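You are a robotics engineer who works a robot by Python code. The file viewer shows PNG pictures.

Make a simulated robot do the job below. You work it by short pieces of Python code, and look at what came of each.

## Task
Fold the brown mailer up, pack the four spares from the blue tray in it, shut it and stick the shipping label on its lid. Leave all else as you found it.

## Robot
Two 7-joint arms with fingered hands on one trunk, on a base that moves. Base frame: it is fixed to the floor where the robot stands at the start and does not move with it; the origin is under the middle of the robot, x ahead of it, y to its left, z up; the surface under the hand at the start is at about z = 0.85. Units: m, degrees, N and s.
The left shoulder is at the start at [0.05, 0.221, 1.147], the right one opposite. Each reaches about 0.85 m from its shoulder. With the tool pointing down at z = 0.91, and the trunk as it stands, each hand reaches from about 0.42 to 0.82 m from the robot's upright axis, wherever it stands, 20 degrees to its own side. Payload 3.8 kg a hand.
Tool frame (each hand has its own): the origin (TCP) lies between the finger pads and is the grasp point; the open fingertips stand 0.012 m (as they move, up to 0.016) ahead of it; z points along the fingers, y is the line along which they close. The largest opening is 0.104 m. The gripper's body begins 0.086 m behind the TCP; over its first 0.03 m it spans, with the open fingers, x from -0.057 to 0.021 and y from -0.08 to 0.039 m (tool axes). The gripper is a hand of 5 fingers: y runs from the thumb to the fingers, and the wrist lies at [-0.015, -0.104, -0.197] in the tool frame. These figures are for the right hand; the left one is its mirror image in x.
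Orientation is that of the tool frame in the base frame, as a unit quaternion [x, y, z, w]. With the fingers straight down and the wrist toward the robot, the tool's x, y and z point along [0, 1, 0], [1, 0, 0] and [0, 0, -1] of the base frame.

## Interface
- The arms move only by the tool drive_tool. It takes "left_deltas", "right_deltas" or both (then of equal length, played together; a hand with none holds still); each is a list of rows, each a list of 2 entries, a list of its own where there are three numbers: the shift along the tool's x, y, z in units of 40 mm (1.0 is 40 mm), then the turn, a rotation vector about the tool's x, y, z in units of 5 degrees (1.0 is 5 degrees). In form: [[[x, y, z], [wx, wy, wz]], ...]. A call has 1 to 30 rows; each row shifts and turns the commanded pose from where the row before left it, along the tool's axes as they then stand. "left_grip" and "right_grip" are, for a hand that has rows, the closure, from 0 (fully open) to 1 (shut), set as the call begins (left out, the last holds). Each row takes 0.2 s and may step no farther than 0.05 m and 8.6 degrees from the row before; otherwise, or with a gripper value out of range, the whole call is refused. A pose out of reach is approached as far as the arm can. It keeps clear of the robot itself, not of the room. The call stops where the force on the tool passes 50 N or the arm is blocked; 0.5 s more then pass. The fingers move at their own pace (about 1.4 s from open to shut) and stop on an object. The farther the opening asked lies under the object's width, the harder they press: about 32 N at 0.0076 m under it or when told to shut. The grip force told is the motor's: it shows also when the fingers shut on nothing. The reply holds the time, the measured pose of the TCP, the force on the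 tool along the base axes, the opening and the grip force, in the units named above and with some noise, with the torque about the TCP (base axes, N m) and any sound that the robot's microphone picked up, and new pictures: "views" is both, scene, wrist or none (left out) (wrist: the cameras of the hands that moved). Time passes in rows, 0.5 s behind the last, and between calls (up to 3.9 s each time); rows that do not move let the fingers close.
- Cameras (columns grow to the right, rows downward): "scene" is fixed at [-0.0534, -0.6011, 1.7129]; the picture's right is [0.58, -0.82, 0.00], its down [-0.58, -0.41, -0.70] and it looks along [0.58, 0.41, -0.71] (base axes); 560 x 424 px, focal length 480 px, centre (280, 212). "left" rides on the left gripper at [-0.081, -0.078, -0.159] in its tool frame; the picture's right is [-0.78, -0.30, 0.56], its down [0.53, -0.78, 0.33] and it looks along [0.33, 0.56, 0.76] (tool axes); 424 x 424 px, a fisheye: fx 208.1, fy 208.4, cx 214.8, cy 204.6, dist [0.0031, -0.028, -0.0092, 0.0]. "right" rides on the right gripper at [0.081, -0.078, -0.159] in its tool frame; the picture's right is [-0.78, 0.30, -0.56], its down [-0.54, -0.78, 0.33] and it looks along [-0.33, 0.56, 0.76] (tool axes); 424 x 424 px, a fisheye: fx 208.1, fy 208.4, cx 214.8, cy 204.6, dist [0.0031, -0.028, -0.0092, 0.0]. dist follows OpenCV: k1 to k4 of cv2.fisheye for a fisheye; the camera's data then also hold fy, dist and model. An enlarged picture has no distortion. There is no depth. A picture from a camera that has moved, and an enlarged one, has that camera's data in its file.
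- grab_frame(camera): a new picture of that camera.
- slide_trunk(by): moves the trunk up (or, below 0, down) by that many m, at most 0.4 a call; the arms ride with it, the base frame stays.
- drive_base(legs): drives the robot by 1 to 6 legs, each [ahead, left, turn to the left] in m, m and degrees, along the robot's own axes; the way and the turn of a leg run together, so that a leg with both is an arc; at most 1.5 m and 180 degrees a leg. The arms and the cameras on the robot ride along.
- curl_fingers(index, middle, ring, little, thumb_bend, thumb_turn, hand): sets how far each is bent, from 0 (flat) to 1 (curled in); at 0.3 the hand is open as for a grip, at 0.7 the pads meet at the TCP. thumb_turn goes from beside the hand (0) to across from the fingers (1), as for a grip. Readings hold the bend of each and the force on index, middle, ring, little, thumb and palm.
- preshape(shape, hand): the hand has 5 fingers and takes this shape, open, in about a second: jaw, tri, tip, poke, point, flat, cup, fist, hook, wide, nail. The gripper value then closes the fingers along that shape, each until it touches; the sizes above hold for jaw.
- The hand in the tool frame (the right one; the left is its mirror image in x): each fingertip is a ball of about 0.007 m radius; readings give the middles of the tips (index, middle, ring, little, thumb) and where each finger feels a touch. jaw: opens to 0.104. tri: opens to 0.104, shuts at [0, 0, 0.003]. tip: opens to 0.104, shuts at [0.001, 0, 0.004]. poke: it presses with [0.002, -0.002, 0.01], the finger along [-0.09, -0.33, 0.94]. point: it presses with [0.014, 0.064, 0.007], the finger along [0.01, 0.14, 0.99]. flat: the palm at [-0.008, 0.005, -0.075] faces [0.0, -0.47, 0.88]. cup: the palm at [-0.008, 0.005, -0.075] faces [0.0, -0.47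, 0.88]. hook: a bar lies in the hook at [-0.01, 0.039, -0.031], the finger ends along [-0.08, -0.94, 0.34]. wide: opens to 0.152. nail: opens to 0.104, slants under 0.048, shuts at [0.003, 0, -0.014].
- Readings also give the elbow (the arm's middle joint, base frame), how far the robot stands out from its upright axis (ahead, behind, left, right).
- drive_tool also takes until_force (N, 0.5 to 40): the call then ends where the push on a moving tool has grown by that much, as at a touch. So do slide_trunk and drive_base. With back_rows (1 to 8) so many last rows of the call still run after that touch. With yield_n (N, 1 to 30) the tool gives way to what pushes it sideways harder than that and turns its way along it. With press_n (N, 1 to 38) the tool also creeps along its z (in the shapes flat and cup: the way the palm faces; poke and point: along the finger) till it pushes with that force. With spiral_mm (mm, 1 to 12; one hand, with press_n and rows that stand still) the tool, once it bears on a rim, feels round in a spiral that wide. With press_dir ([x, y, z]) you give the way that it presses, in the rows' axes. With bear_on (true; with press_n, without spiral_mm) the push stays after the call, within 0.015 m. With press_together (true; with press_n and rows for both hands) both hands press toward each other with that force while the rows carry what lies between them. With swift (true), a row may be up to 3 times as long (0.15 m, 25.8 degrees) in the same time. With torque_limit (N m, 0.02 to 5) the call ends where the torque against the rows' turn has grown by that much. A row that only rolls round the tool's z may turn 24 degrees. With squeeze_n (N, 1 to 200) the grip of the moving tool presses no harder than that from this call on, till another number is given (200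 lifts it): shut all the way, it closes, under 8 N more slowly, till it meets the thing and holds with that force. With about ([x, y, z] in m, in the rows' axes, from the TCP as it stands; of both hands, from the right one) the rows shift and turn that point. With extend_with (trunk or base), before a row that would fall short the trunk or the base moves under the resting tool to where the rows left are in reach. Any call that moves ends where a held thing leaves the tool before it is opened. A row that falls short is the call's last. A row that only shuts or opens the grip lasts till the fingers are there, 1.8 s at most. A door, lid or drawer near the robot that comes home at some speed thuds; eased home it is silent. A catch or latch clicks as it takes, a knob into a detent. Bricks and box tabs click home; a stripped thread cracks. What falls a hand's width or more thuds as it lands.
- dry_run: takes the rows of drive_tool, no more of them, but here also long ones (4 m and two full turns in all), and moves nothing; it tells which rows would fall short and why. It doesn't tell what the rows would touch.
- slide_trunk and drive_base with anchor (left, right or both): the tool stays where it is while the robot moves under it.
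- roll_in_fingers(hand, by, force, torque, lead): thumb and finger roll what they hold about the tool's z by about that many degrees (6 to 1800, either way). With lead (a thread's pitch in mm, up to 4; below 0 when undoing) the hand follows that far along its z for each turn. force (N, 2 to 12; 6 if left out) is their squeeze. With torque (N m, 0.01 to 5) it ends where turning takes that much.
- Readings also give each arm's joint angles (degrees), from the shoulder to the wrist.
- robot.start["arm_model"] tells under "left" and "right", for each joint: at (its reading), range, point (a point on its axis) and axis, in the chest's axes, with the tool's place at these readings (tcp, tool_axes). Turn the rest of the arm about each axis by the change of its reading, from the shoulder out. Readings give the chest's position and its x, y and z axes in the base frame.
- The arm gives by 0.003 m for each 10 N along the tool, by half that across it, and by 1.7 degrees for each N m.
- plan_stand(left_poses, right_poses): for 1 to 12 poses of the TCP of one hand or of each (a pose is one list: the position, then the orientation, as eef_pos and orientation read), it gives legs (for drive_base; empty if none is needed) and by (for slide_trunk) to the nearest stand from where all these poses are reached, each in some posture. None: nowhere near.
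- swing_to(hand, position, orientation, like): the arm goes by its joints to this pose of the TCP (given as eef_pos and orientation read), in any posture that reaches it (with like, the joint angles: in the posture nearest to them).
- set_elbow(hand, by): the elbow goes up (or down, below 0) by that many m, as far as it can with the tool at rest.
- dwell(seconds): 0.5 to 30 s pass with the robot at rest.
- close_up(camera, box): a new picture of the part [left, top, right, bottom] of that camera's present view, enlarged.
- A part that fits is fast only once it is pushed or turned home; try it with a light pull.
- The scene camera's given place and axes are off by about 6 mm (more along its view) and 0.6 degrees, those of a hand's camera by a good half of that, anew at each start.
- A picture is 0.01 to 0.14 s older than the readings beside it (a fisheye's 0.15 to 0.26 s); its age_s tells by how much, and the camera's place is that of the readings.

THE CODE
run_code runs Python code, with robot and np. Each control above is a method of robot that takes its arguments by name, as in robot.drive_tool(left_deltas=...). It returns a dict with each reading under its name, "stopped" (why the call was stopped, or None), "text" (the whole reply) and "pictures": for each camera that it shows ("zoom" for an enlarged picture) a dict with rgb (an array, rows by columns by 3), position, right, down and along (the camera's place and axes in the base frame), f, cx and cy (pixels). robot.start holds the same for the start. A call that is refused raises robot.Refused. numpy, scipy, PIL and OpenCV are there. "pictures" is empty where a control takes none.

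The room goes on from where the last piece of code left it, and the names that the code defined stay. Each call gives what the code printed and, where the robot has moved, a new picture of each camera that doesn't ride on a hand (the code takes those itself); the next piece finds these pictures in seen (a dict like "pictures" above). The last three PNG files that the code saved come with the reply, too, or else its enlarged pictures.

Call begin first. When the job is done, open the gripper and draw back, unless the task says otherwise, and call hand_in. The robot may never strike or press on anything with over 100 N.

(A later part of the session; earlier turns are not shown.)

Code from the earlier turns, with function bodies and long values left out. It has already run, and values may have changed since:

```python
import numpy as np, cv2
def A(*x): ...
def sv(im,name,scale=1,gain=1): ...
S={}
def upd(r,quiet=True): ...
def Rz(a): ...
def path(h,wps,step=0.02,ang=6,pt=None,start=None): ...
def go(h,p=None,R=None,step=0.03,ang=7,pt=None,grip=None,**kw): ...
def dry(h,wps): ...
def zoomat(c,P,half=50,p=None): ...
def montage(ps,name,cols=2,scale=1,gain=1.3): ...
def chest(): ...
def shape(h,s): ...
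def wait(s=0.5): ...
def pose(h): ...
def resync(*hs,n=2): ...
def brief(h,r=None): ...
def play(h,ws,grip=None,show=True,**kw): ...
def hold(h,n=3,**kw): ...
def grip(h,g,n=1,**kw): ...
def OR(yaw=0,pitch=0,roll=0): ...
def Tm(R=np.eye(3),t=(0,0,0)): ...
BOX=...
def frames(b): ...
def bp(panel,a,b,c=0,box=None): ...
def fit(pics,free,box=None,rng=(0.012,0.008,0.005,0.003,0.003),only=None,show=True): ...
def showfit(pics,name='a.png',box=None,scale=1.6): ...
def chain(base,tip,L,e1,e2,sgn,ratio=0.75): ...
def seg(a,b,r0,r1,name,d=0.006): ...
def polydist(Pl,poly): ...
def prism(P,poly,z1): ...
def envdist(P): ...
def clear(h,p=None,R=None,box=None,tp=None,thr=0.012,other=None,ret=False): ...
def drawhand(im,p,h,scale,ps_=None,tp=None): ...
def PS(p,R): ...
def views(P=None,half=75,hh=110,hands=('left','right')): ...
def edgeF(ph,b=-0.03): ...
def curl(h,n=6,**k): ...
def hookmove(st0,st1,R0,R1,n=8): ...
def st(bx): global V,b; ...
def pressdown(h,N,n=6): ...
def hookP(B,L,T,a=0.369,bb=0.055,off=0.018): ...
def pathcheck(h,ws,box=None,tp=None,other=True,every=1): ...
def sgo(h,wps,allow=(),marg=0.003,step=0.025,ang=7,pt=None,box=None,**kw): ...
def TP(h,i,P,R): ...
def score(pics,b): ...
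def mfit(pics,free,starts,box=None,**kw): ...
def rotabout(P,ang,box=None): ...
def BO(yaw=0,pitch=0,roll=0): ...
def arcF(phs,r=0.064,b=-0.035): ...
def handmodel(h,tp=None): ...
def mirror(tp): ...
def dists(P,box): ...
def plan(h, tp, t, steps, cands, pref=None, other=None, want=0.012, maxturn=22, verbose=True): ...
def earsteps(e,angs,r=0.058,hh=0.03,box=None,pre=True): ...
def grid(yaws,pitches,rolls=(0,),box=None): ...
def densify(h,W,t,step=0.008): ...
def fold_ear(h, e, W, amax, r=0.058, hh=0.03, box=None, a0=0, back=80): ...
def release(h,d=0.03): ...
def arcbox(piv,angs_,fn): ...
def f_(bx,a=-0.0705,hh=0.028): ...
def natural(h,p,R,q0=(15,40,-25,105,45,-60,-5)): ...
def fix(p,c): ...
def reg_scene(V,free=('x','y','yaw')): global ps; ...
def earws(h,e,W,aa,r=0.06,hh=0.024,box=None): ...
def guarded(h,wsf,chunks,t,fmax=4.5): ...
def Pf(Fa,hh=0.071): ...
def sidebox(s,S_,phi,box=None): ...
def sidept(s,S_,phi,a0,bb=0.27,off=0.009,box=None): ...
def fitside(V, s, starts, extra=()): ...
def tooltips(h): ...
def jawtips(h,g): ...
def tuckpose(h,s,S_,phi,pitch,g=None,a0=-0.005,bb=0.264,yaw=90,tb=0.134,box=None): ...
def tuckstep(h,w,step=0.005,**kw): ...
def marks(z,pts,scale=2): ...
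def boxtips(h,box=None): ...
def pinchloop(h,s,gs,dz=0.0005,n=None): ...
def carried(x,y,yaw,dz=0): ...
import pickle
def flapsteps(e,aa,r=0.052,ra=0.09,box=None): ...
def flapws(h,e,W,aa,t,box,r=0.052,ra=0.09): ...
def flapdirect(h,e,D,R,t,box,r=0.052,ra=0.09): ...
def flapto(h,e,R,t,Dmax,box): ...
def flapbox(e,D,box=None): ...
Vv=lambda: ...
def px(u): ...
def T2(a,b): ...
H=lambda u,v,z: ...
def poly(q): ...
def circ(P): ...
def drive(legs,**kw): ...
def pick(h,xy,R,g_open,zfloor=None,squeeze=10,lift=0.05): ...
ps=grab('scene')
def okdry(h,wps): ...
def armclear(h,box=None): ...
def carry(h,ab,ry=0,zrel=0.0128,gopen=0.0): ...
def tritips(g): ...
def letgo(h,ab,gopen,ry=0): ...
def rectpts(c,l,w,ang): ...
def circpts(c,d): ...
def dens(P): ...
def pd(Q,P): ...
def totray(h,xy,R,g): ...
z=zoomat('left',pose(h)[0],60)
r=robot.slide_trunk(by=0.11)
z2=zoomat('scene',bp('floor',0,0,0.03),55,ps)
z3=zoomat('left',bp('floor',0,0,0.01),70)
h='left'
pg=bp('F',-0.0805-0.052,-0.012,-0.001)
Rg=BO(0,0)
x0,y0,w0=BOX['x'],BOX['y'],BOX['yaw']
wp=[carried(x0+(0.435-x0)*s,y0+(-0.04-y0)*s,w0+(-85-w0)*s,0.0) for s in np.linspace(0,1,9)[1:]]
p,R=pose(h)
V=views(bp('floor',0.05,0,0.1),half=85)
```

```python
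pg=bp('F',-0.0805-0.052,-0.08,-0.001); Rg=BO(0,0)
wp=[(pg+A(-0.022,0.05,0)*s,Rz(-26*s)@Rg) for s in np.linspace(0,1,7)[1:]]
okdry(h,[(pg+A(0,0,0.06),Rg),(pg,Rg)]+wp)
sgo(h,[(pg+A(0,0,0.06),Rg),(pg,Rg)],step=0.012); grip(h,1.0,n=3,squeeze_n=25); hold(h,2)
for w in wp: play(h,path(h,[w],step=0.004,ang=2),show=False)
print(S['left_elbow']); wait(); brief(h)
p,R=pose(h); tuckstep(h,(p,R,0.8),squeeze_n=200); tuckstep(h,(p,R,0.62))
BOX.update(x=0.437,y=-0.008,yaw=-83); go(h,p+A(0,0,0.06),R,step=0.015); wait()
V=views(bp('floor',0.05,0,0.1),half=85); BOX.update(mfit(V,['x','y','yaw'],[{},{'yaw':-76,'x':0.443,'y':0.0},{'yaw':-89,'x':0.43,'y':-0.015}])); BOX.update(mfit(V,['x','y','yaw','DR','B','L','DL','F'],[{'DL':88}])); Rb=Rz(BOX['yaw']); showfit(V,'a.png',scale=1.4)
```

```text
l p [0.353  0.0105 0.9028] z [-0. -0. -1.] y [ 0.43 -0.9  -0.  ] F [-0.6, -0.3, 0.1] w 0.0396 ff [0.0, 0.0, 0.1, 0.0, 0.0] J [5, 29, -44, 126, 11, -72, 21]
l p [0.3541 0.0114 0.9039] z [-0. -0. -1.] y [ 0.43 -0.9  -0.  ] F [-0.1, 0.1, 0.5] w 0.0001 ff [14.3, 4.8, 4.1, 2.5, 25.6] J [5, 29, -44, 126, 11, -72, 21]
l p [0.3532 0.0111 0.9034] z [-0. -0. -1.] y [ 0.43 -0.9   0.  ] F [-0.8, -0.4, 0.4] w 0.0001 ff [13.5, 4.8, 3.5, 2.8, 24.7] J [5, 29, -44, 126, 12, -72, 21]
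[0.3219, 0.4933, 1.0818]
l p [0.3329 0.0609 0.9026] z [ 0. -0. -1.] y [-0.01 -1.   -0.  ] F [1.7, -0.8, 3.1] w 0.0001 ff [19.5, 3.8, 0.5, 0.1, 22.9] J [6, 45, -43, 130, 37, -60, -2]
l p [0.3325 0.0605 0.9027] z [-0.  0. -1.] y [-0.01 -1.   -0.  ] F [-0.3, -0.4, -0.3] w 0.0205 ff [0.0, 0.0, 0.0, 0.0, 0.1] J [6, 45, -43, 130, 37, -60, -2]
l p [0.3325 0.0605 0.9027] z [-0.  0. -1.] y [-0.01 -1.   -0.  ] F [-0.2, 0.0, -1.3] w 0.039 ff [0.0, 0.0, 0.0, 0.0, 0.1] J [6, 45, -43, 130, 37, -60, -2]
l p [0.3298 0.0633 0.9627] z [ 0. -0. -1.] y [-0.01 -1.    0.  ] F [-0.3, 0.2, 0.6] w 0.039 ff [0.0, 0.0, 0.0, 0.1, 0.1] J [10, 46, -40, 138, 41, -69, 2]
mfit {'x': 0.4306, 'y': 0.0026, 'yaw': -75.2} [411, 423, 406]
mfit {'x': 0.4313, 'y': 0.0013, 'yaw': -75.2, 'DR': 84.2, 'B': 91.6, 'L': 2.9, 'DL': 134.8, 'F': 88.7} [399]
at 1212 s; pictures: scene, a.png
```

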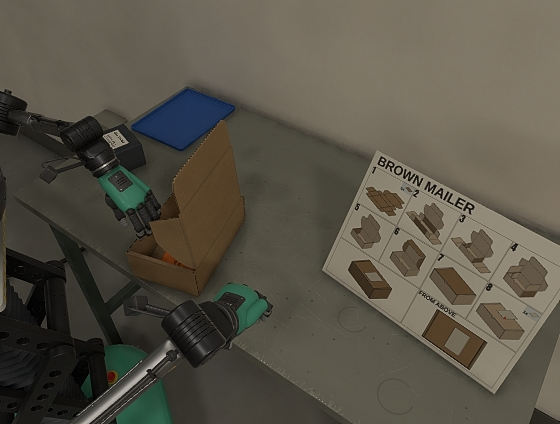

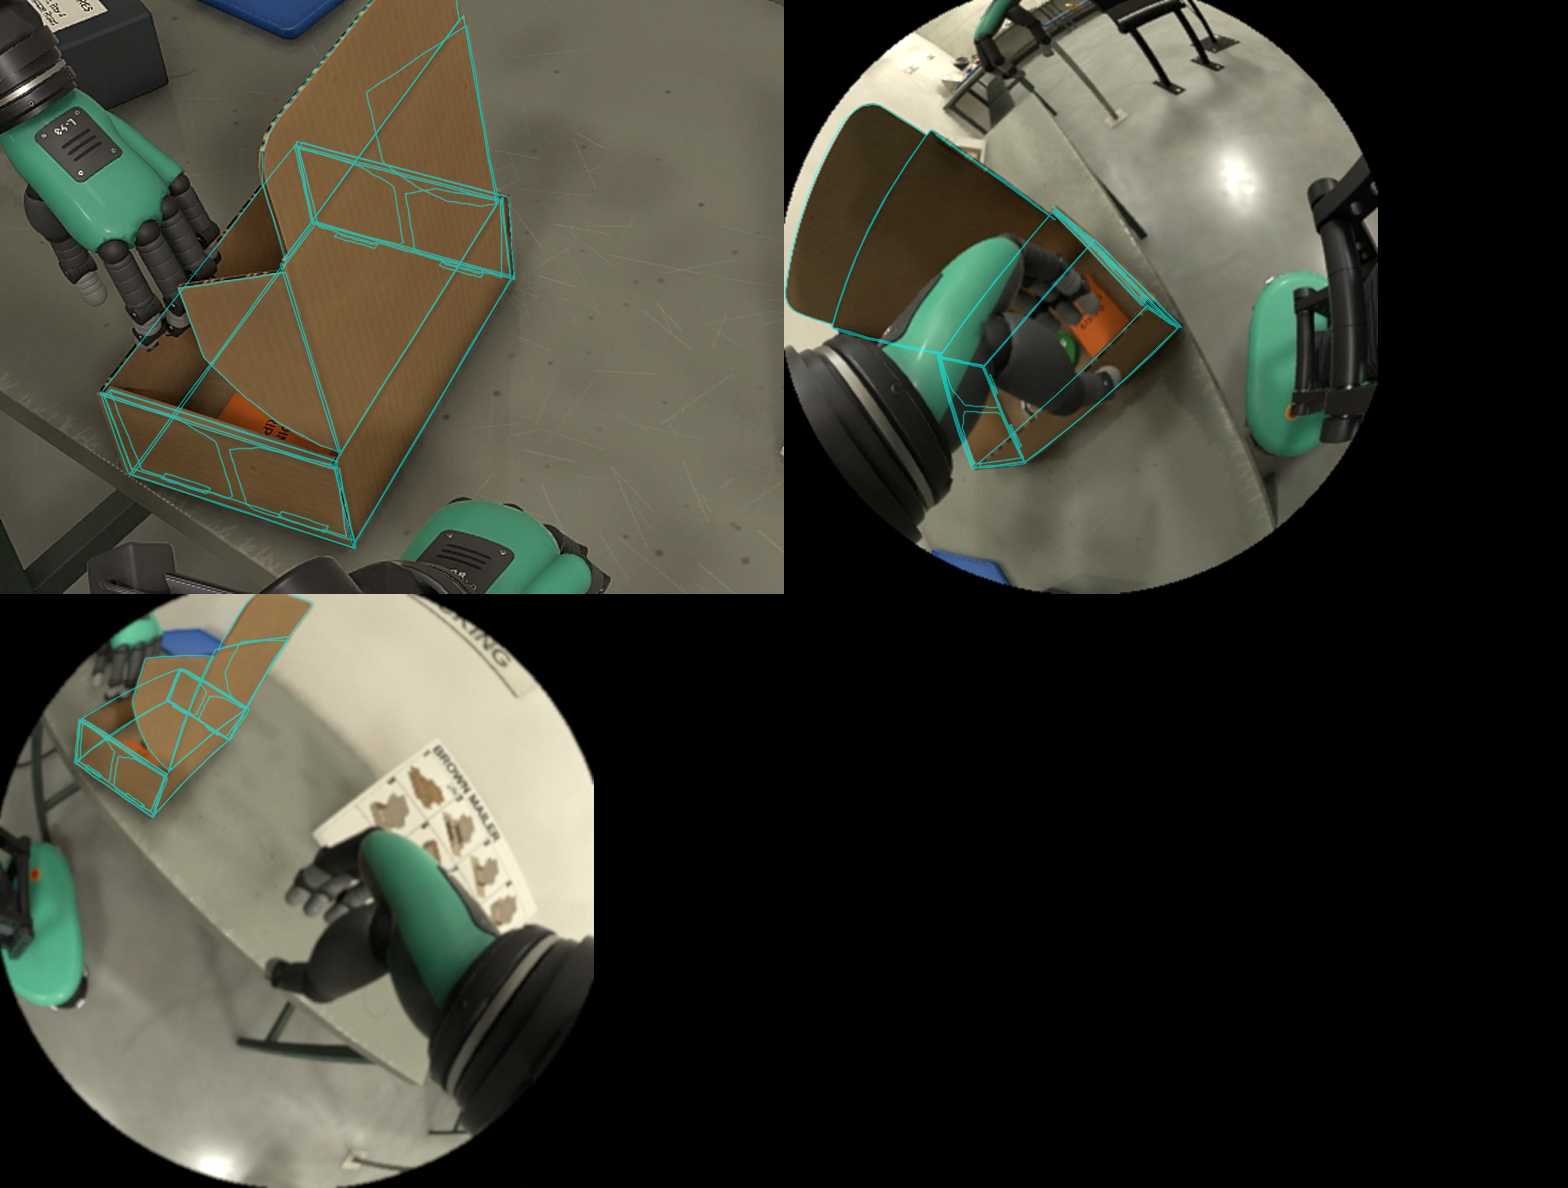

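```python
BOX['DL']=88; BOX['DR']=85
p,R=pose('left'); sgo('left',[(p+A(0,0.03,0.02),R)])
def driveto(xt,yt):
    x,y,hd=S['robot x, y, heading']; d=Rz(hd).T@A(xt-x,yt-y,0); return drive([[float(d[0]),float(d[1]),0]])
driveto(-0.06,0.17); driveto(-0.05,-0.08); drive([[0,0,42]])
brief('left'); brief('right'); print(S['left_elbow'],S['right_elbow'],chest()[0])
```

```text
l p [0.3323 0.0935 0.9831] z [-0.  0. -1.] y [-0.01 -1.    0.  ] F [0.2, 0.9, -0.4] w 0.039 ff [0.0, 0.1, 0.0, 0.1, 0.1] J [7, 54, -34, 144, 47, -67, 2]
stopped None [-0.0614, 0.1718, -31.8] []
stopped None [-0.0402, -0.078, -32.7] []
stopped None [-0.0476, -0.0804, 9.4] []
l p [0.2164 0.0472 0.9816] z [-0.  0. -1.] y [ 0.65 -0.76 -0.  ] F [0.6, -0.3, -0.2] w 0.039 ff [0.1, 0.1, 0.0, 0.0, 0.0] J [7, 54, -34, 144, 47, -67, 2]
r p [ 0.4097 -0.3112  1.029 ] z [ 0.05  0.07 -1.  ] y [0.55 0.83 0.09] F [1.0, 0.3, -0.2] w 0.0345 ff [0.1, 0.0, 0.0, 0.0, 0.1] J [-7, 55, 13, 117, 81, -71, -32]
[-0.06, 0.3745, 1.1154] [0.0548, -0.5315, 1.1345] [-0.0654 -0.0818  1.2991]
at 1225 s; pictures: scene
```

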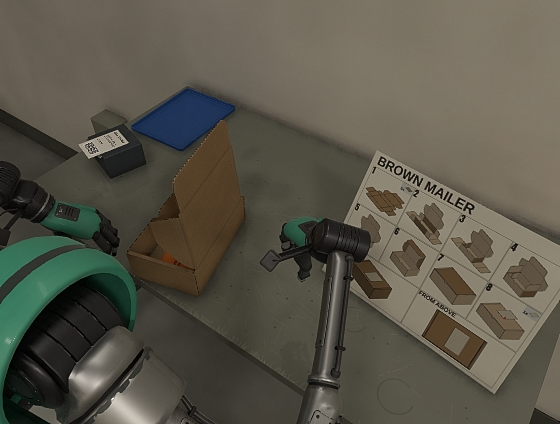

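```python
wl=[(A(0.26,0.16,1.02),OR(-60,10)),(bp('floor',-0.19,-0.01,0.20),BO(0,30))]; wr=[(bp('floor',0.22,-0.02,0.18),BO(172,35))]
okdry('left',wl); okdry('right',wr); sgo('left',wl); sgo('right',wr); wait()
V=views(bp('floor',0.05,0,0.14),half=90)
b1=fit(V[1:2],['x','y','yaw'],show=False); b2=fit(V[2:],['x','y','yaw'],show=False); b0=fit(V[:1],['x','y','yaw'],show=False)
for b_ in (b0,b1,b2): print([round(b_[k],4) for k in ('x','y','yaw')])
reg_scene(V); V=views(bp('floor',0.05,0,0.14),half=90); BOX.update(mfit(V,['x','y','yaw','DR','B','L','DL','F','T'],[{}])); Rb=Rz(BOX['yaw']); showfit(V,'a.png',scale=1.4); print(S['left_elbow'],S['right_elbow'])
```

```text
l p [0.3721 0.1828 1.0527] z [ 0.12 -0.49 -0.87] y [ 0.22 -0.84  0.5 ] F [0.7, 0.5, -1.5] w 0.039 ff [0.1, 0.0, 0.0, 0.0, 0.1] J [27, 48, -20, 90, 116, -78, -72]
r p [ 0.4662 -0.2169  1.0301] z [-0.07  0.57 -0.82] y [-0.1   0.81  0.57] F [-0.3, -0.7, 0.1] w 0.0345 ff [0.0, 0.1, 0.1, 0.1, 0.0] J [30, 35, -9, 73, 108, -94, -81]
[0.4321, 0.0021, -75.5687]
[0.4335, -0.0008, -75.2307]
[0.4301, -0.0054, -75.0585]
fit {'x': 0.4321, 'y': 0.0021, 'yaw': -75.6} n 680 med 0.55
fit {'x': 0.4317, 'y': -0.0034, 'yaw': -74.8} n 1099 med 1.15
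mfit {'x': 0.4319, 'y': -0.0039, 'yaw': -74.8, 'DR': 84.8, 'B': 92.0, 'L': 2.7, 'DL': 98.0, 'F': 87.6, 'T': 0.2} [440]
[0.0148, 0.3715, 1.1296] [0.1793, -0.4303, 1.1024]
at 1230 s; pictures: scene, a.png
```

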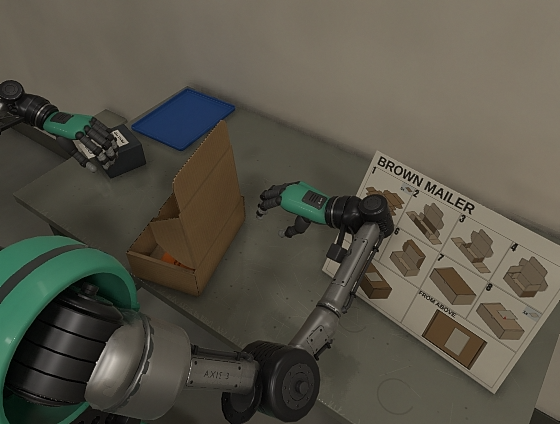

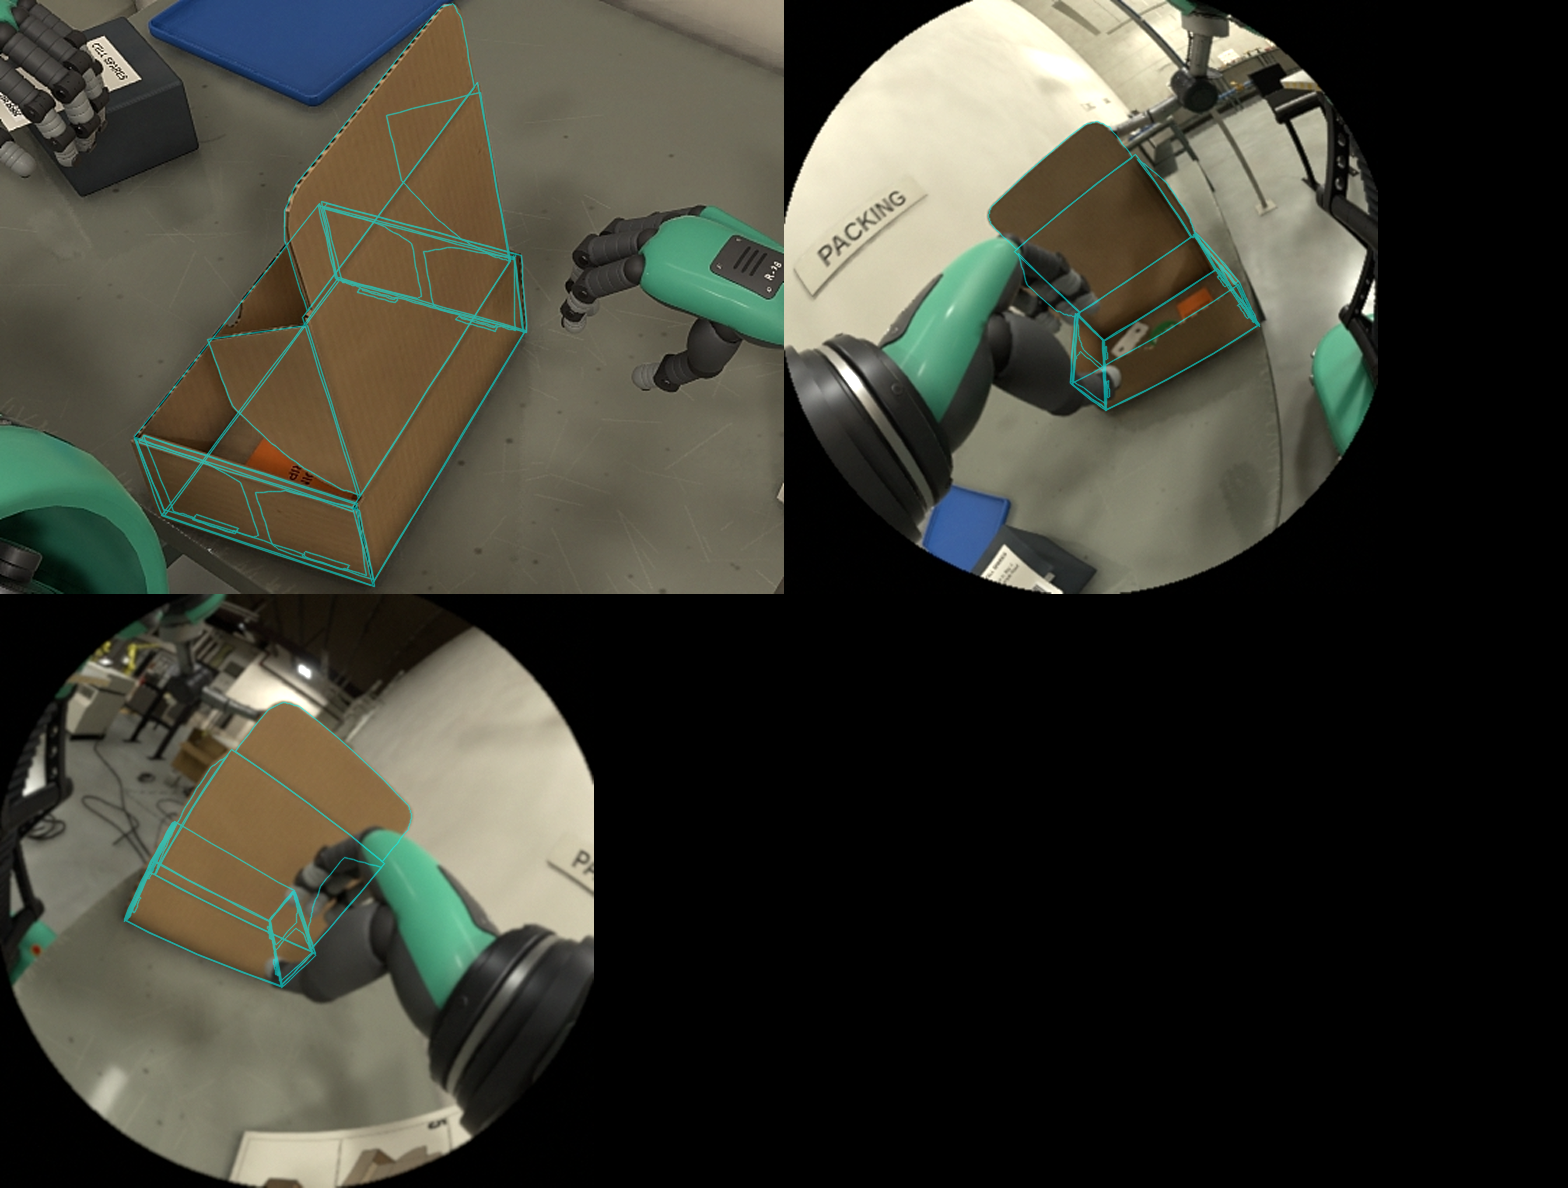

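```python
BOX['DL']=88; BOX['B']=91.3; BOX['L']=3.3
h='left'
def tuckpinch(Tang,box,lead,r=0.05,b=-0.012):
    bx=dict(box); bx['T']=Tang; tau=bx['B']-90+bx['L']+Tang
    R=BO(0,tau+lead); return bp('T',0.319+r,b,-0.001,bx)-R@A(0,0,0.0035),R,bx
TP_=[(0,10),(15,12),(30,10),(45,5),(60,0),(75,-5),(88,-9),(98,-12)]
ws=[tuckpinch(t_,BOX,l_) for t_,l_ in TP_]
for w,t_ in zip(ws,TP_): print(t_,np.round(w[0],3),clear(h,w[0],w[1],box=w[2],tp=jawtips(h,0.98),other=pose('right'),thr=0.015))
p0,R0,_=ws[0]
pre=[(p0+Rb@A(-0.09,0,0.04),BO(0,22)),(p0+Rb@A(-0.006,0,0.05),R0),(p0,R0)]
print(dry(h,pre+[w[:2] for w in ws[1:]]))
print(clear(h,p0,R0,tp=jawtips(h,0.62)))
```

```text
(0, 10) [ 0.436 -0.066  1.143] T:lit3 -1,ring3 0,mid3 0,idx3 0
(15, 12) [ 0.433 -0.053  1.14 ] T:lit3 -1,ring3 0,mid3 0,idx3 0
(30, 10) [ 0.43  -0.041  1.133] T:lit3 -1,ring3 0,mid3 0,idx3 0
(45, 5) [ 0.427 -0.031  1.124] T:idx3 0,mid3 0,ring3 0,th3 1
(60, 0) [ 0.425 -0.024  1.112] T:idx3 0,mid3 0,ring3 1,th3 1
(75, -5) [ 0.424 -0.02   1.099] T:idx3 0,mid3 0,th3 0,ring3 1
(88, -9) [ 0.424 -0.019  1.088] T:idx3 0,mid3 0,th3 0,ring3 1
(98, -12) [ 0.424 -0.02   1.079] T:idx3 0,mid3 0,th3 0,ring3 1
every row is in reach
left fingertips at the last pose, as now bent (base frame): [[0.419, -0.026, 1.106], [0.436, -0.021, 1.107], [0.45, -0.013, 1.107], [0.462, 0.003, 1.108], [0.425, -0.024, 1.052]]
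at 1230 s; pictures: scene
```

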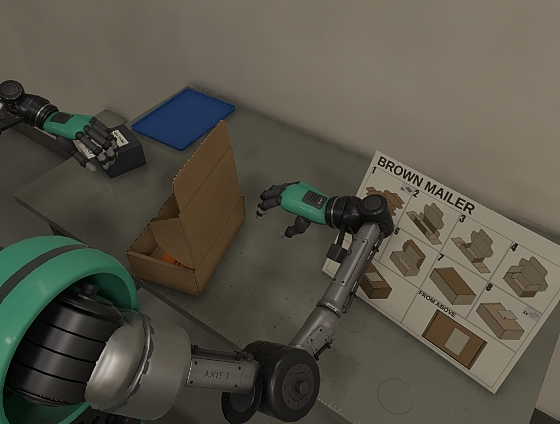

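```python
pre=[(p0+Rb@A(-0.10,0,0.03),BO(0,22)),(p0+Rb@A(-0.06,0,0.058),R0),(p0+Rb@A(-0.008,0,0.055),R0),(p0,R0)]
sgo(h,pre,step=0.02); wait()
z0=zoomat('scene',p0,30,ps)
grip(h,1.0,n=4,squeeze_n=25); hold(h,2)
bx=dict(BOX)
for k in (1,2,3):
    play(h,path(h,[ws[k][:2]],step=0.004,ang=2.5))
V=views(bp('floor',0.05,0,0.16),half=90); b2=mfit(V,['x','y','yaw','L','T'],[dict(T=45),dict(T=30,L=8)]); showfit(V,'a.png',box=b2,scale=1.4)
```

```text
l p [ 0.4388 -0.0676  1.1406] z [ 0.07 -0.24 -0.97] y [ 0.25 -0.93  0.25] F [0.4, 0.1, -0.7] w 0.039 ff [0.0, 0.1, 0.0, 0.0, 0.1] J [61, 21, -49, 91, 86, -71, -31]
l p [ 0.4387 -0.0649  1.1426] z [ 0.07 -0.24 -0.97] y [ 0.26 -0.93  0.25] F [0.9, 0.3, -0.5] w 0.0001 ff [12.7, 5.4, 2.2, 0.6, 20.9] J [61, 21, -49, 91, 86, -71, -31]
l p [ 0.4388 -0.065   1.1427] z [ 0.07 -0.24 -0.97] y [ 0.26 -0.93  0.25] F [0.3, -0.1, -0.6] w 0.0001 ff [12.7, 5.4, 2.7, 0.4, 21.0] J [61, 21, -49, 91, 86, -71, -31]
l p [ 0.4319 -0.0532  1.1408] z [ 0.14 -0.5  -0.86] y [ 0.23 -0.83  0.52] F [1.4, -0.1, 0.0] w 0.0001 ff [12.6, 4.9, 2.1, 2.8, 22.9] J [48, 26, -40, 96, 94, -62, -42]
l p [ 0.4275 -0.0422  1.1365] z [ 0.19 -0.67 -0.72] y [ 0.18 -0.69  0.7 ] F [0.6, 1.7, 1.5] w 0.0001 ff [15.8, 5.3, 1.5, 3.5, 26.1] J [38, 25, -32, 96, 104, -58, -56]
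l p [ 0.4265 -0.0312  1.1264] z [ 0.22 -0.79 -0.58] y [ 0.15 -0.56  0.82] F [-1.0, 1.3, 3.8] w 0.0001 ff [16.6, 5.7, 0.7, 3.1, 24.9] J [30, 22, -26, 94, 112, -59, -68]
mfit {'x': 0.4321, 'y': -0.0242, 'yaw': -64.1, 'L': 15.8, 'T': 17.3} [384, 388]
at 1244 s; pictures: scene, a.png
```

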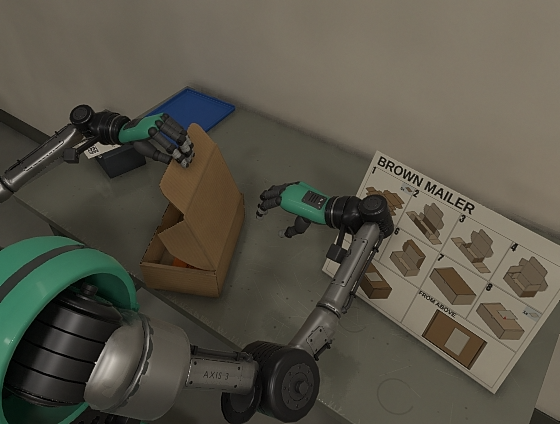

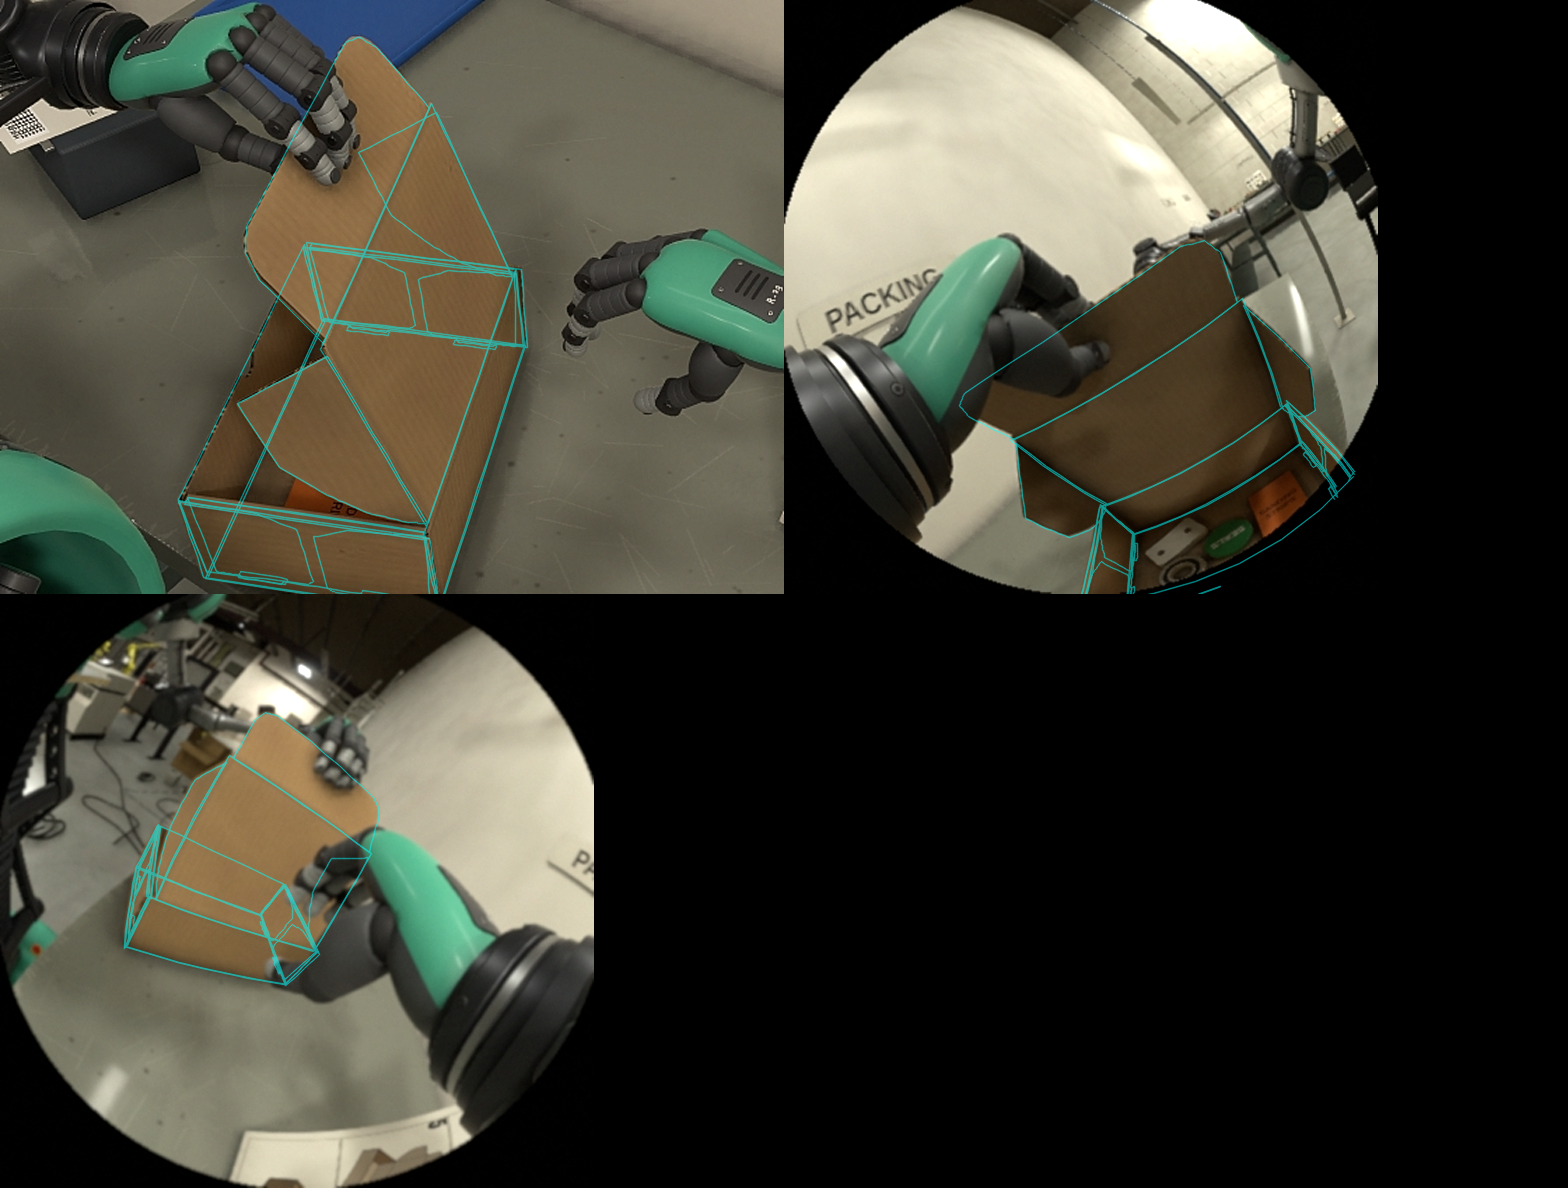

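```python
BOX.update(x=b2['x'],y=b2['y'],yaw=b2['yaw']); Rb=Rz(BOX['yaw'])
p,R=pose(h); pn=bp('T',0.319+0.05,0,-0.001,dict(BOX,T=2,L=4)); bcur=(np.linalg.inv(frames(BOX)['floor'])@np.r_[p,1])[1]; print(bcur)
pn,Rn,_=tuckpinch(3,dict(BOX,L=5),8,b=bcur)
play(h,path(h,[(pn,Rn)],step=0.005,ang=3)); tuckstep(h,(pn,Rn,0.8),squeeze_n=200); tuckstep(h,(pn,Rn,0.62)); wait()
V=views(bp('floor',0.05,0,0.16),half=90); BOX.update(mfit(V,['x','y','yaw','L','T','B'],[dict(T=3,L=5),dict(T=3,L=5,yaw=BOX['yaw']-5,y=BOX['y']+0.01)])); Rb=Rz(BOX['yaw'])
# backstop: thumb and fingers spread along the back wall
def Rside(lean,tw=0):
    z=A(-np.sin(np.radians(lean)),0,-np.cos(np.radians(lean))); y=A(0,1,0); x=np.cross(y,z)
    return Rz(BOX['yaw']+tw)@np.c_[x,y,z]
tpS=jawtips('right',0.0)
for lean in (30,45,60,75):
    R=Rside(lean); T_=(Rb.T@R@tpS.T).T; print(lean,np.round(T_,3).tolist())
    P=bp('floor',0.0815+0.007-T_[[0,1,4],0].min(),0,0.062); print('   ',clear('right',P,R,tp=tpS,thr=0.02), dry('right',[(P+Rb@A(0.05,0,0.03),R),(P,R)]).split('\n')[0])
showfit(V,'a.png',scale=1.4)
```

```text
-0.007772086372579368
l p [ 0.4453 -0.0747  1.1425] z [ 0.13 -0.27 -0.95] y [ 0.41 -0.86  0.3 ] F [0.2, -0.6, -0.6] w 0.0001 ff [14.5, 3.8, 1.8, 2.1, 22.2] J [59, 22, -49, 96, 76, -65, -18]
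l p [ 0.4471 -0.0756  1.1436] z [ 0.13 -0.27 -0.95] y [ 0.42 -0.86  0.3 ] F [-0.4, 0.3, 0.0] w 0.006 ff [0.0, 0.0, 0.1, 0.0, 0.0] J [59, 22, -49, 96, 76, -64, -18]
l p [ 0.4469 -0.0754  1.1428] z [ 0.13 -0.27 -0.95] y [ 0.42 -0.86  0.3 ] F [0.3, 0.8, 0.3] w 0.0399 ff [0.1, 0.1, 0.0, 0.1, 0.1] J [59, 22, -49, 96, 76, -64, -18]
mfit {'x': 0.4282, 'y': -0.0237, 'yaw': -60.3, 'L': 5.7, 'T': 2.8, 'B': 91.0} [470, 476]
30 [[-0.007, 0.059, -0.0], [0.008, 0.059, -0.009], [0.024, 0.06, -0.014], [0.043, 0.061, -0.011], [-0.001, -0.06, -0.003]]
    B:idx3 1,th3 6,idx2 10,mid3 16 | L:idx3 9,idx2 10,th3 13,th2 16 every row is in reach
45 [[-0.007, 0.059, 0.001], [0.005, 0.059, -0.011], [0.019, 0.06, -0.019], [0.039, 0.061, -0.022], [-0.002, -0.06, -0.002]]
    B:idx3 1,th3 6,mid3 13,idx2 13 | L:idx3 10,idx2 14,th3 15 every row is in reach
60 [[-0.006, 0.059, 0.003], [0.002, 0.059, -0.012], [0.014, 0.06, -0.024], [0.032, 0.061, -0.031], [-0.003, -0.06, -0.002]]
    B:idx3 1,th3 4,mid3 9,idx2 16 | L:idx3 9,th3 15,idx2 17 every row is in reach
75 [[-0.005, 0.059, 0.005], [-0.001, 0.059, -0.012], [0.007, 0.06, -0.027], [0.023, 0.061, -0.038], [-0.003, -0.06, -0.001]]
    table:lit3 19 | card:wrist 44 | B:idx3 1,th3 3,mid3 5,ring3 13 | L:idx3 8,th3 13,idx2 19 every row is in reach
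at 1250 s; pictures: scene, a.png
```

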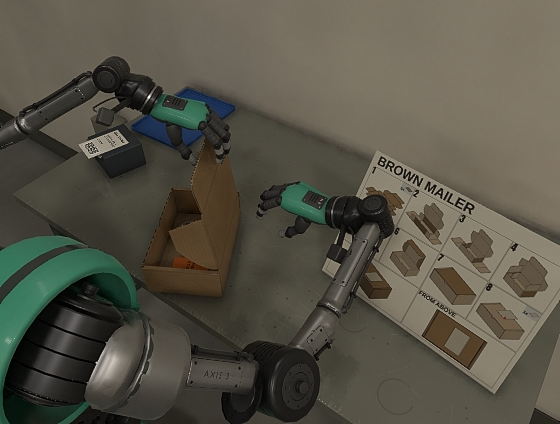

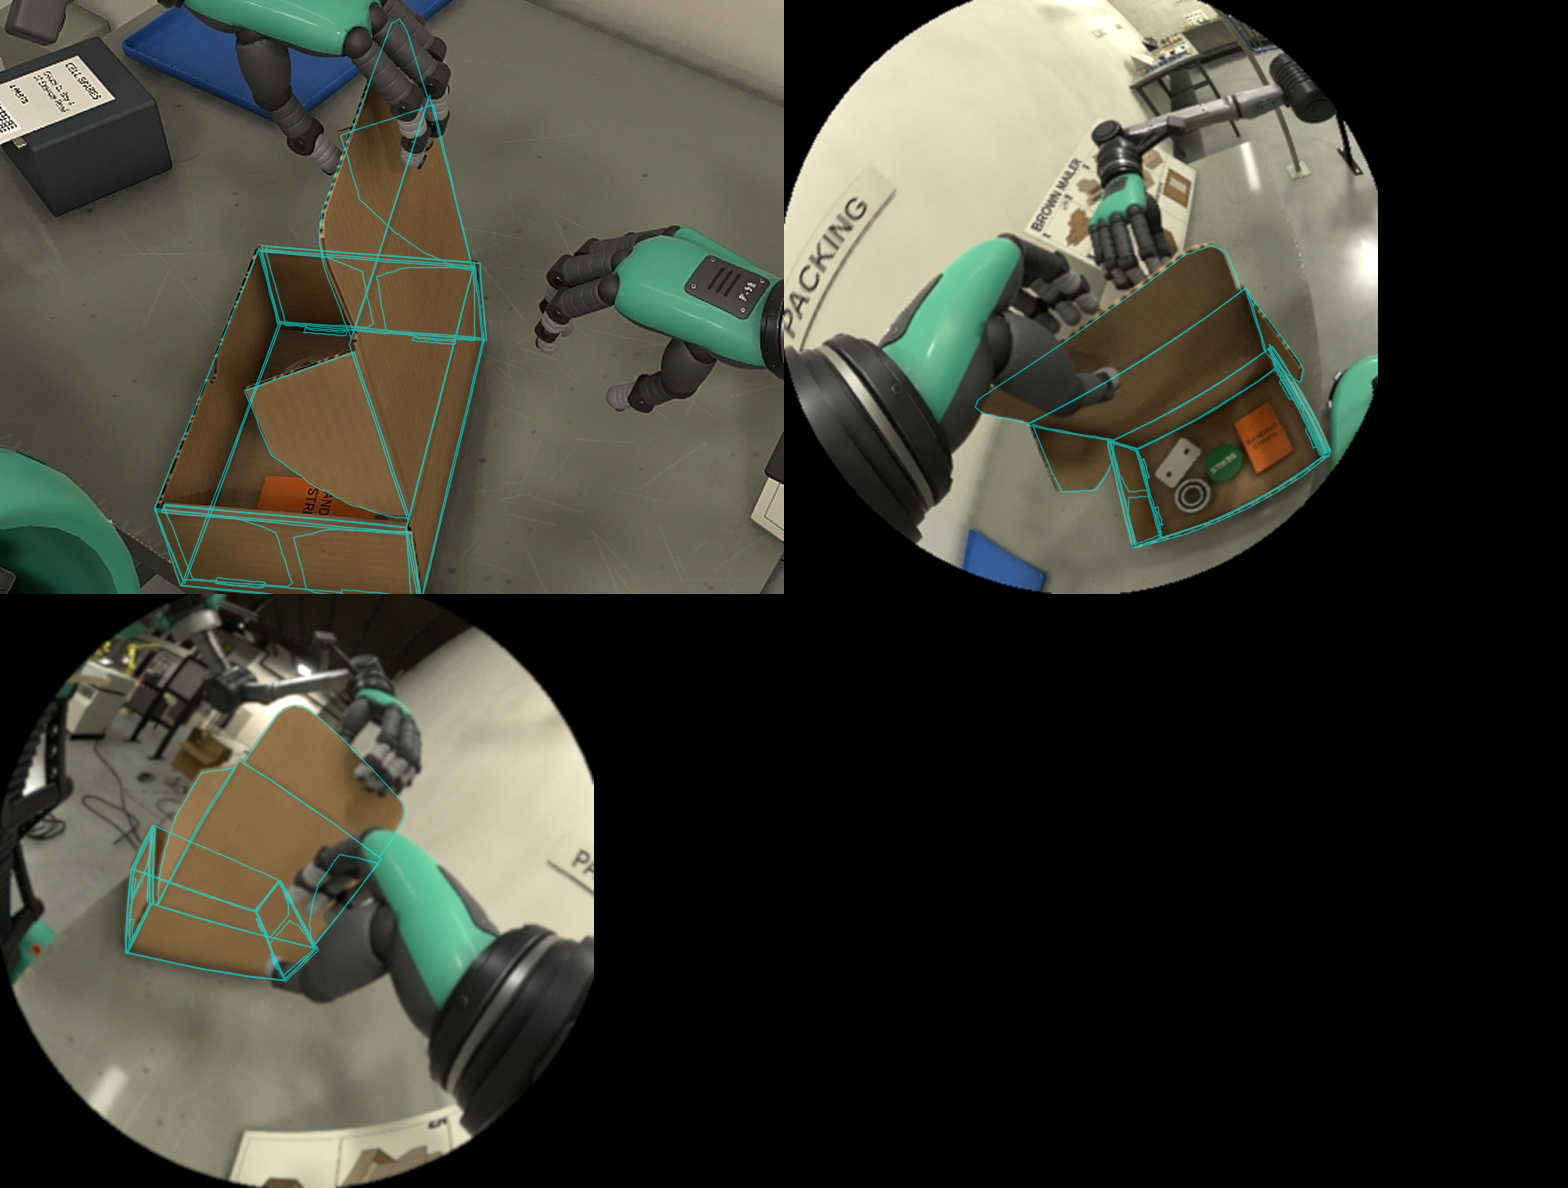

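```python
p,R=pose('left'); sgo('left',[(p-R[:,2]*0.05,R),(p-R[:,2]*0.058+A(-0.01,0.07,0),R)],marg=0.0); shape('left','tri'); grip('left',0.62)
h='right'; grip(h,0.0)
def stoppose(box,lean=55,gap=0.0,zc=0.06,bc=0.0):
    z=A(-np.sin(np.radians(lean)),0,-np.cos(np.radians(lean))); y=A(0,1,0); Rl=np.c_[np.cross(y,z),y,z]
    T_=(Rl@tpS.T).T; tw=np.degrees(np.arctan2(T_[0,0]-T_[4,0],T_[0,1]-T_[4,1])); Rl=Rz(tw)@Rl; T_=(Rl@tpS.T).T
    return bp('floor',0.0815+0.007-T_[0,0]+gap,bc,zc,box),Rz(box['yaw'])@Rl
tgt=dict(BOX); tgt.update(yaw=-75,x=0.428,y=0.005)
w1=stoppose(tgt,gap=0.065); w2=stoppose(tgt,gap=0.0)
print(clear(h,*w1,tp=tpS,thr=0.03)); okdry(h,[(w1[0]+A(0,-0.02,0.04),w1[1]),w1,w2])
sgo(h,[(w1[0]+A(0,-0.02,0.04),w1[1]),w1],step=0.02)
play(h,path(h,[w2],step=0.003)); wait(); print(S['right_elbow'])
BOX.update(tgt); V=views(bp('floor',0.05,0,0.16),half=90); BOX.update(mfit(V,['x','y','yaw'],[{},{'yaw':-68,'y':0.0},{'x':0.415}])); BOX.update(mfit(V,['x','y','yaw','L','T','B'],[{}])); Rb=Rz(BOX['yaw']); showfit(V,'a.png',scale=1.4); print(np.round(boxtips(h),4))
```

```text
l p [0.4305 0.0082 1.1989] z [ 0.13 -0.27 -0.95] y [ 0.42 -0.86  0.3 ] F [0.1, 0.1, 0.6] w 0.0402 ff [0.1, 0.0, 0.0, 0.1, 0.0] J [61, 33, -41, 101, 87, -72, -21]
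l p [0.4305 0.008  1.199 ] z [ 0.13 -0.27 -0.95] y [ 0.42 -0.86  0.3 ] F [-0.1, -0.2, -0.3] w 0.0387 ff [0.0, 0.1, 0.0, 0.1, 0.0] J [61, 33, -41, 101, 87, -72, -21]
r p [ 0.4664 -0.2167  1.0304] z [-0.07  0.57 -0.82] y [-0.09  0.81  0.57] F [-0.1, -0.1, -0.5] w 0.1036 ff [0.1, 0.1, 0.1, 0.1, 0.0] J [30, 35, -8, 73, 108, -94, -81]
table:lit3 27 | B:th3 20 | L:th3 28
r p [ 0.47   -0.1496  0.9137] z [-0.18  0.8  -0.57] y [0.97 0.23 0.  ] F [-0.1, -0.7, -0.1] w 0.1036 ff [0.1, 0.0, 0.0, 0.0, 0.0] J [8, 32, -13, 87, 87, -46, 2]
r p [ 0.4514 -0.0836  0.9123] z [-0.18  0.8  -0.57] y [0.97 0.23 0.  ] F [-0.3, 0.9, -0.3] w 0.1002 ff [0.0, 0.1, 0.0, 0.1, 0.2] J [8, 28, -19, 92, 76, -42, 12]
[0.0911, -0.4131, 1.044]
mfit {'x': 0.4207, 'y': 0.007, 'yaw': -68.9} [410, 412, 411]
mfit {'x': 0.4203, 'y': 0.0078, 'yaw': -68.9, 'L': 4.3, 'T': 3.3, 'B': 91.4} [421]
[[ 0.0987  0.0548  0.0638]
 [ 0.1079  0.0541  0.0503]
 [ 0.121   0.0527  0.0375]
 [ 0.1442  0.0479  0.0369]
 [ 0.0877 -0.0621  0.0603]]
at 1265 s; pictures: scene, a.png
```

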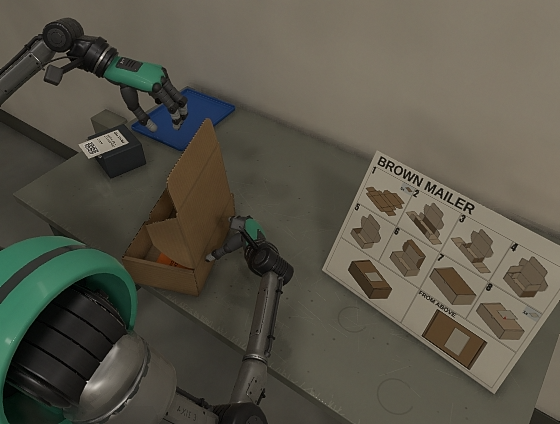

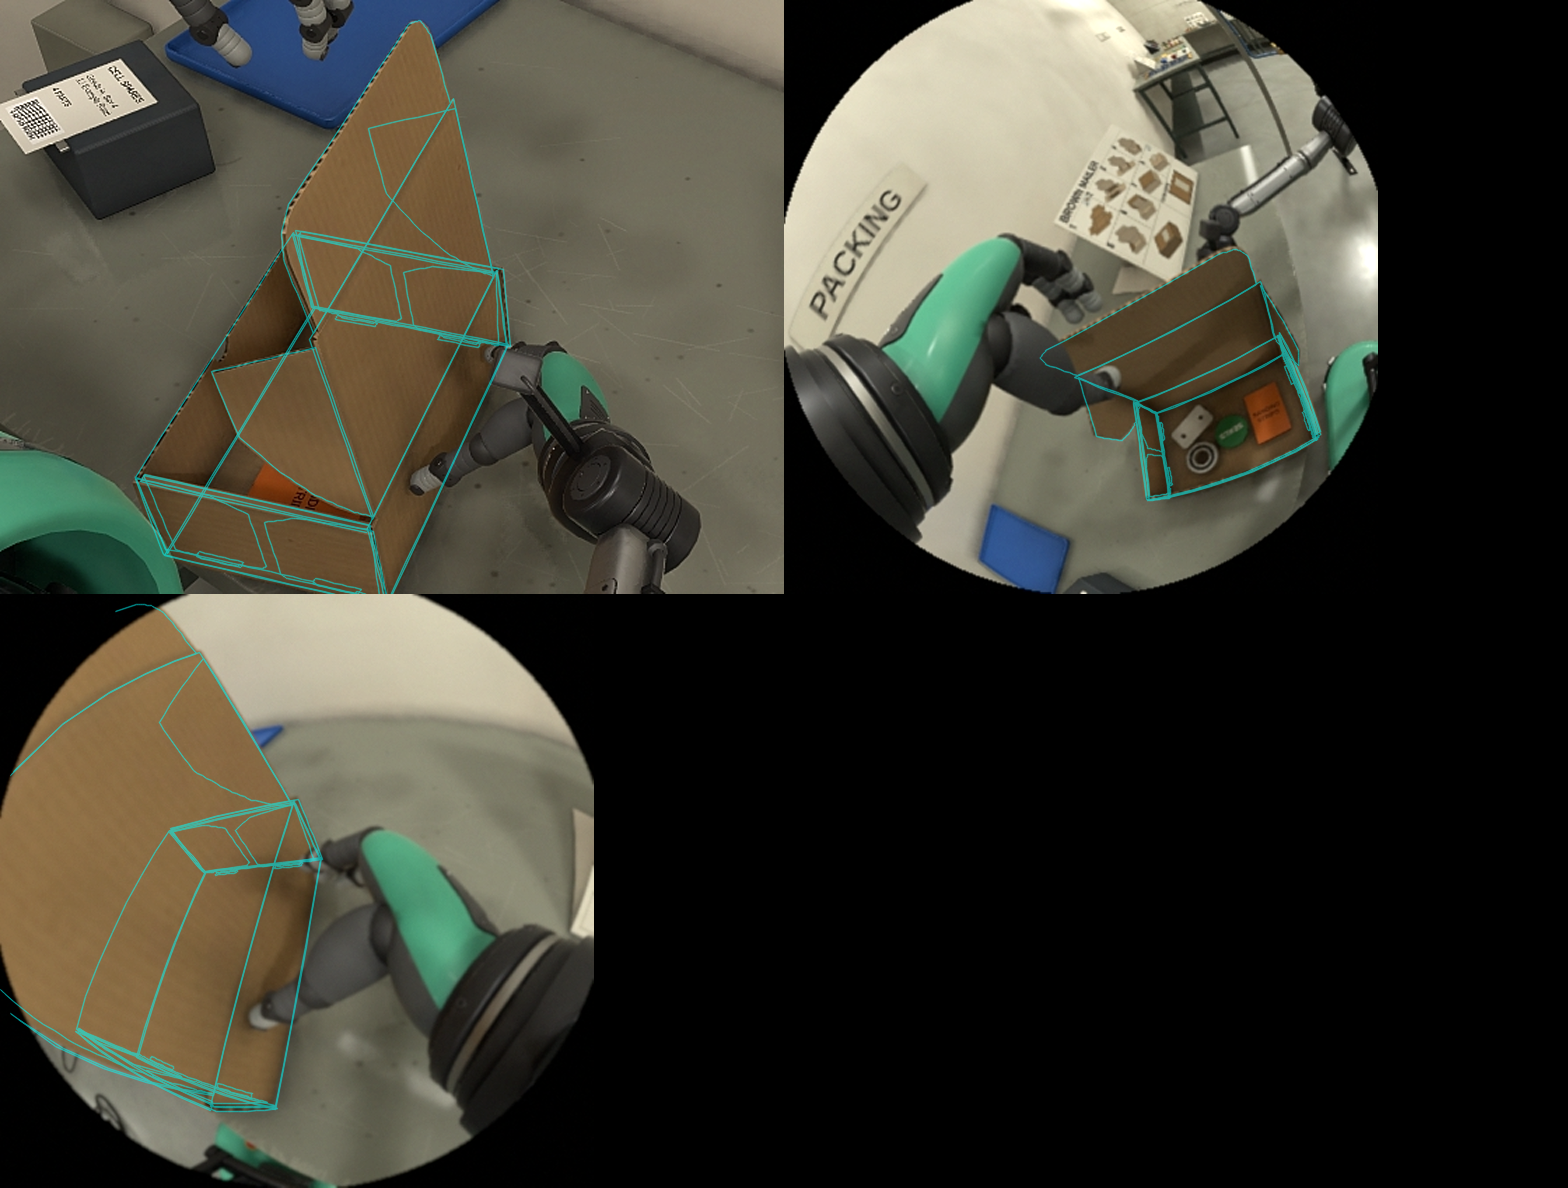

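```python
go('right',*stoppose(BOX,gap=0.0),step=0.003); print(np.round(boxtips('right')[[0,4]],4))
h='left'
p0,R0,_=tuckpinch(BOX['T'],BOX,6,b=0.0)
okdry(h,[(p0-R0[:,2]*0.055,R0),(p0,R0)]+[tuckpinch(t_,dict(BOX,L=1),l_,b=0.0)[:2] for t_,l_ in TP_[1:]])
sgo(h,[(p0-R0[:,2]*0.055,R0),(p0,R0)],step=0.015)
grip(h,1.0,n=4,squeeze_n=25); hold(h,2)
bx=dict(BOX)
for t_,l_,L_ in [(12,10,3),(24,10,2),(36,8,1),(48,4,1)]:
    play(h,path(h,[tuckpinch(t_,dict(bx,L=L_),l_,b=0.0)[:2]],step=0.004,ang=2.5)); print('      R',S['right_finger forces'])
V=views(bp('floor',0.05,0,0.16),half=90); b2=mfit(V,['x','y','yaw','L','T'],[dict(T=45),dict(T=30,L=8)]); showfit(V,'a.png',box=b2,scale=1.4)
```

```text
r p [ 0.4548 -0.0782  0.9123] z [-0.27  0.77 -0.57] y [ 0.94  0.33 -0.01] F [0.0, 0.7, 0.7] w 0.1027 ff [0.4, 0.0, 0.0, 0.1, 0.0] J [13, 27, -20, 87, 82, -47, 4]
[[ 0.0882  0.0593  0.0624]
 [ 0.089  -0.0581  0.0588]]
l p [ 0.4396 -0.0411  1.1412] z [ 0.09 -0.24 -0.97] y [ 0.35 -0.9   0.26] F [0.2, -0.3, 0.0] w 0.0393 ff [0.0, 0.0, 0.1, 0.1, 0.0] J [59, 25, -47, 95, 83, -70, -26]
l p [ 0.4395 -0.0412  1.1409] z [ 0.09 -0.24 -0.97] y [ 0.35 -0.9   0.26] F [-0.7, -0.2, -0.1] w 0.0 ff [12.5, 9.8, 0.1, 0.0, 22.1] J [59, 25, -47, 95, 83, -70, -26]
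l p [ 0.4397 -0.0411  1.141 ] z [ 0.09 -0.24 -0.97] y [ 0.35 -0.9   0.26] F [0.9, -0.1, 0.8] w 0.0 ff [14.4, 9.3, 0.0, 0.1, 23.3] J [59, 25, -47, 95, 83, -70, -26]
l p [ 0.439  -0.0391  1.1413] z [ 0.16 -0.41 -0.9 ] y [ 0.32 -0.84  0.44] F [-0.5, 0.6, 0.2] w 0.0 ff [14.7, 10.4, 0.1, 0.0, 25.6] J [51, 28, -42, 98, 87, -62, -32]
      R [0.4, 0.1, 0.1, 0.1, 0.1, 0.1]
l p [ 0.4365 -0.0312  1.1391] z [ 0.22 -0.56 -0.8 ] y [ 0.29 -0.74  0.6 ] F [1.0, 2.7, 3.7] w 0.0 ff [17.0, 10.8, 0.0, 0.0, 27.8] J [42, 30, -37, 100, 95, -54, -43]
      R [0.6, 0.0, 0.0, 0.0, 0.0, 0.1]
l p [ 0.4337 -0.0261  1.1356] z [ 0.27 -0.67 -0.69] y [ 0.25 -0.64  0.72] F [-0.8, 1.4, 7.0] w 0.0 ff [18.8, 9.5, 0.1, 0.0, 27.4] J [34, 29, -31, 100, 103, -51, -54]
      R [1.1, 0.0, 0.1, 0.0, 0.0, 0.0]
l p [ 0.4306 -0.0174  1.1304] z [ 0.3  -0.76 -0.57] y [ 0.21 -0.54  0.82] F [-0.8, 3.2, 11.0] w 0.0 ff [19.0, 9.6, 0.0, 0.0, 24.7] J [27, 26, -25, 98, 111, -52, -66]
      R [0.8, 0.1, 0.1, 0.1, 0.0, 0.1]
mfit {'x': 0.4199, 'y': 0.0073, 'yaw': -69.5, 'L': 5.7, 'T': 28.7} [350, 351]
at 1276 s; pictures: scene, a.png
```

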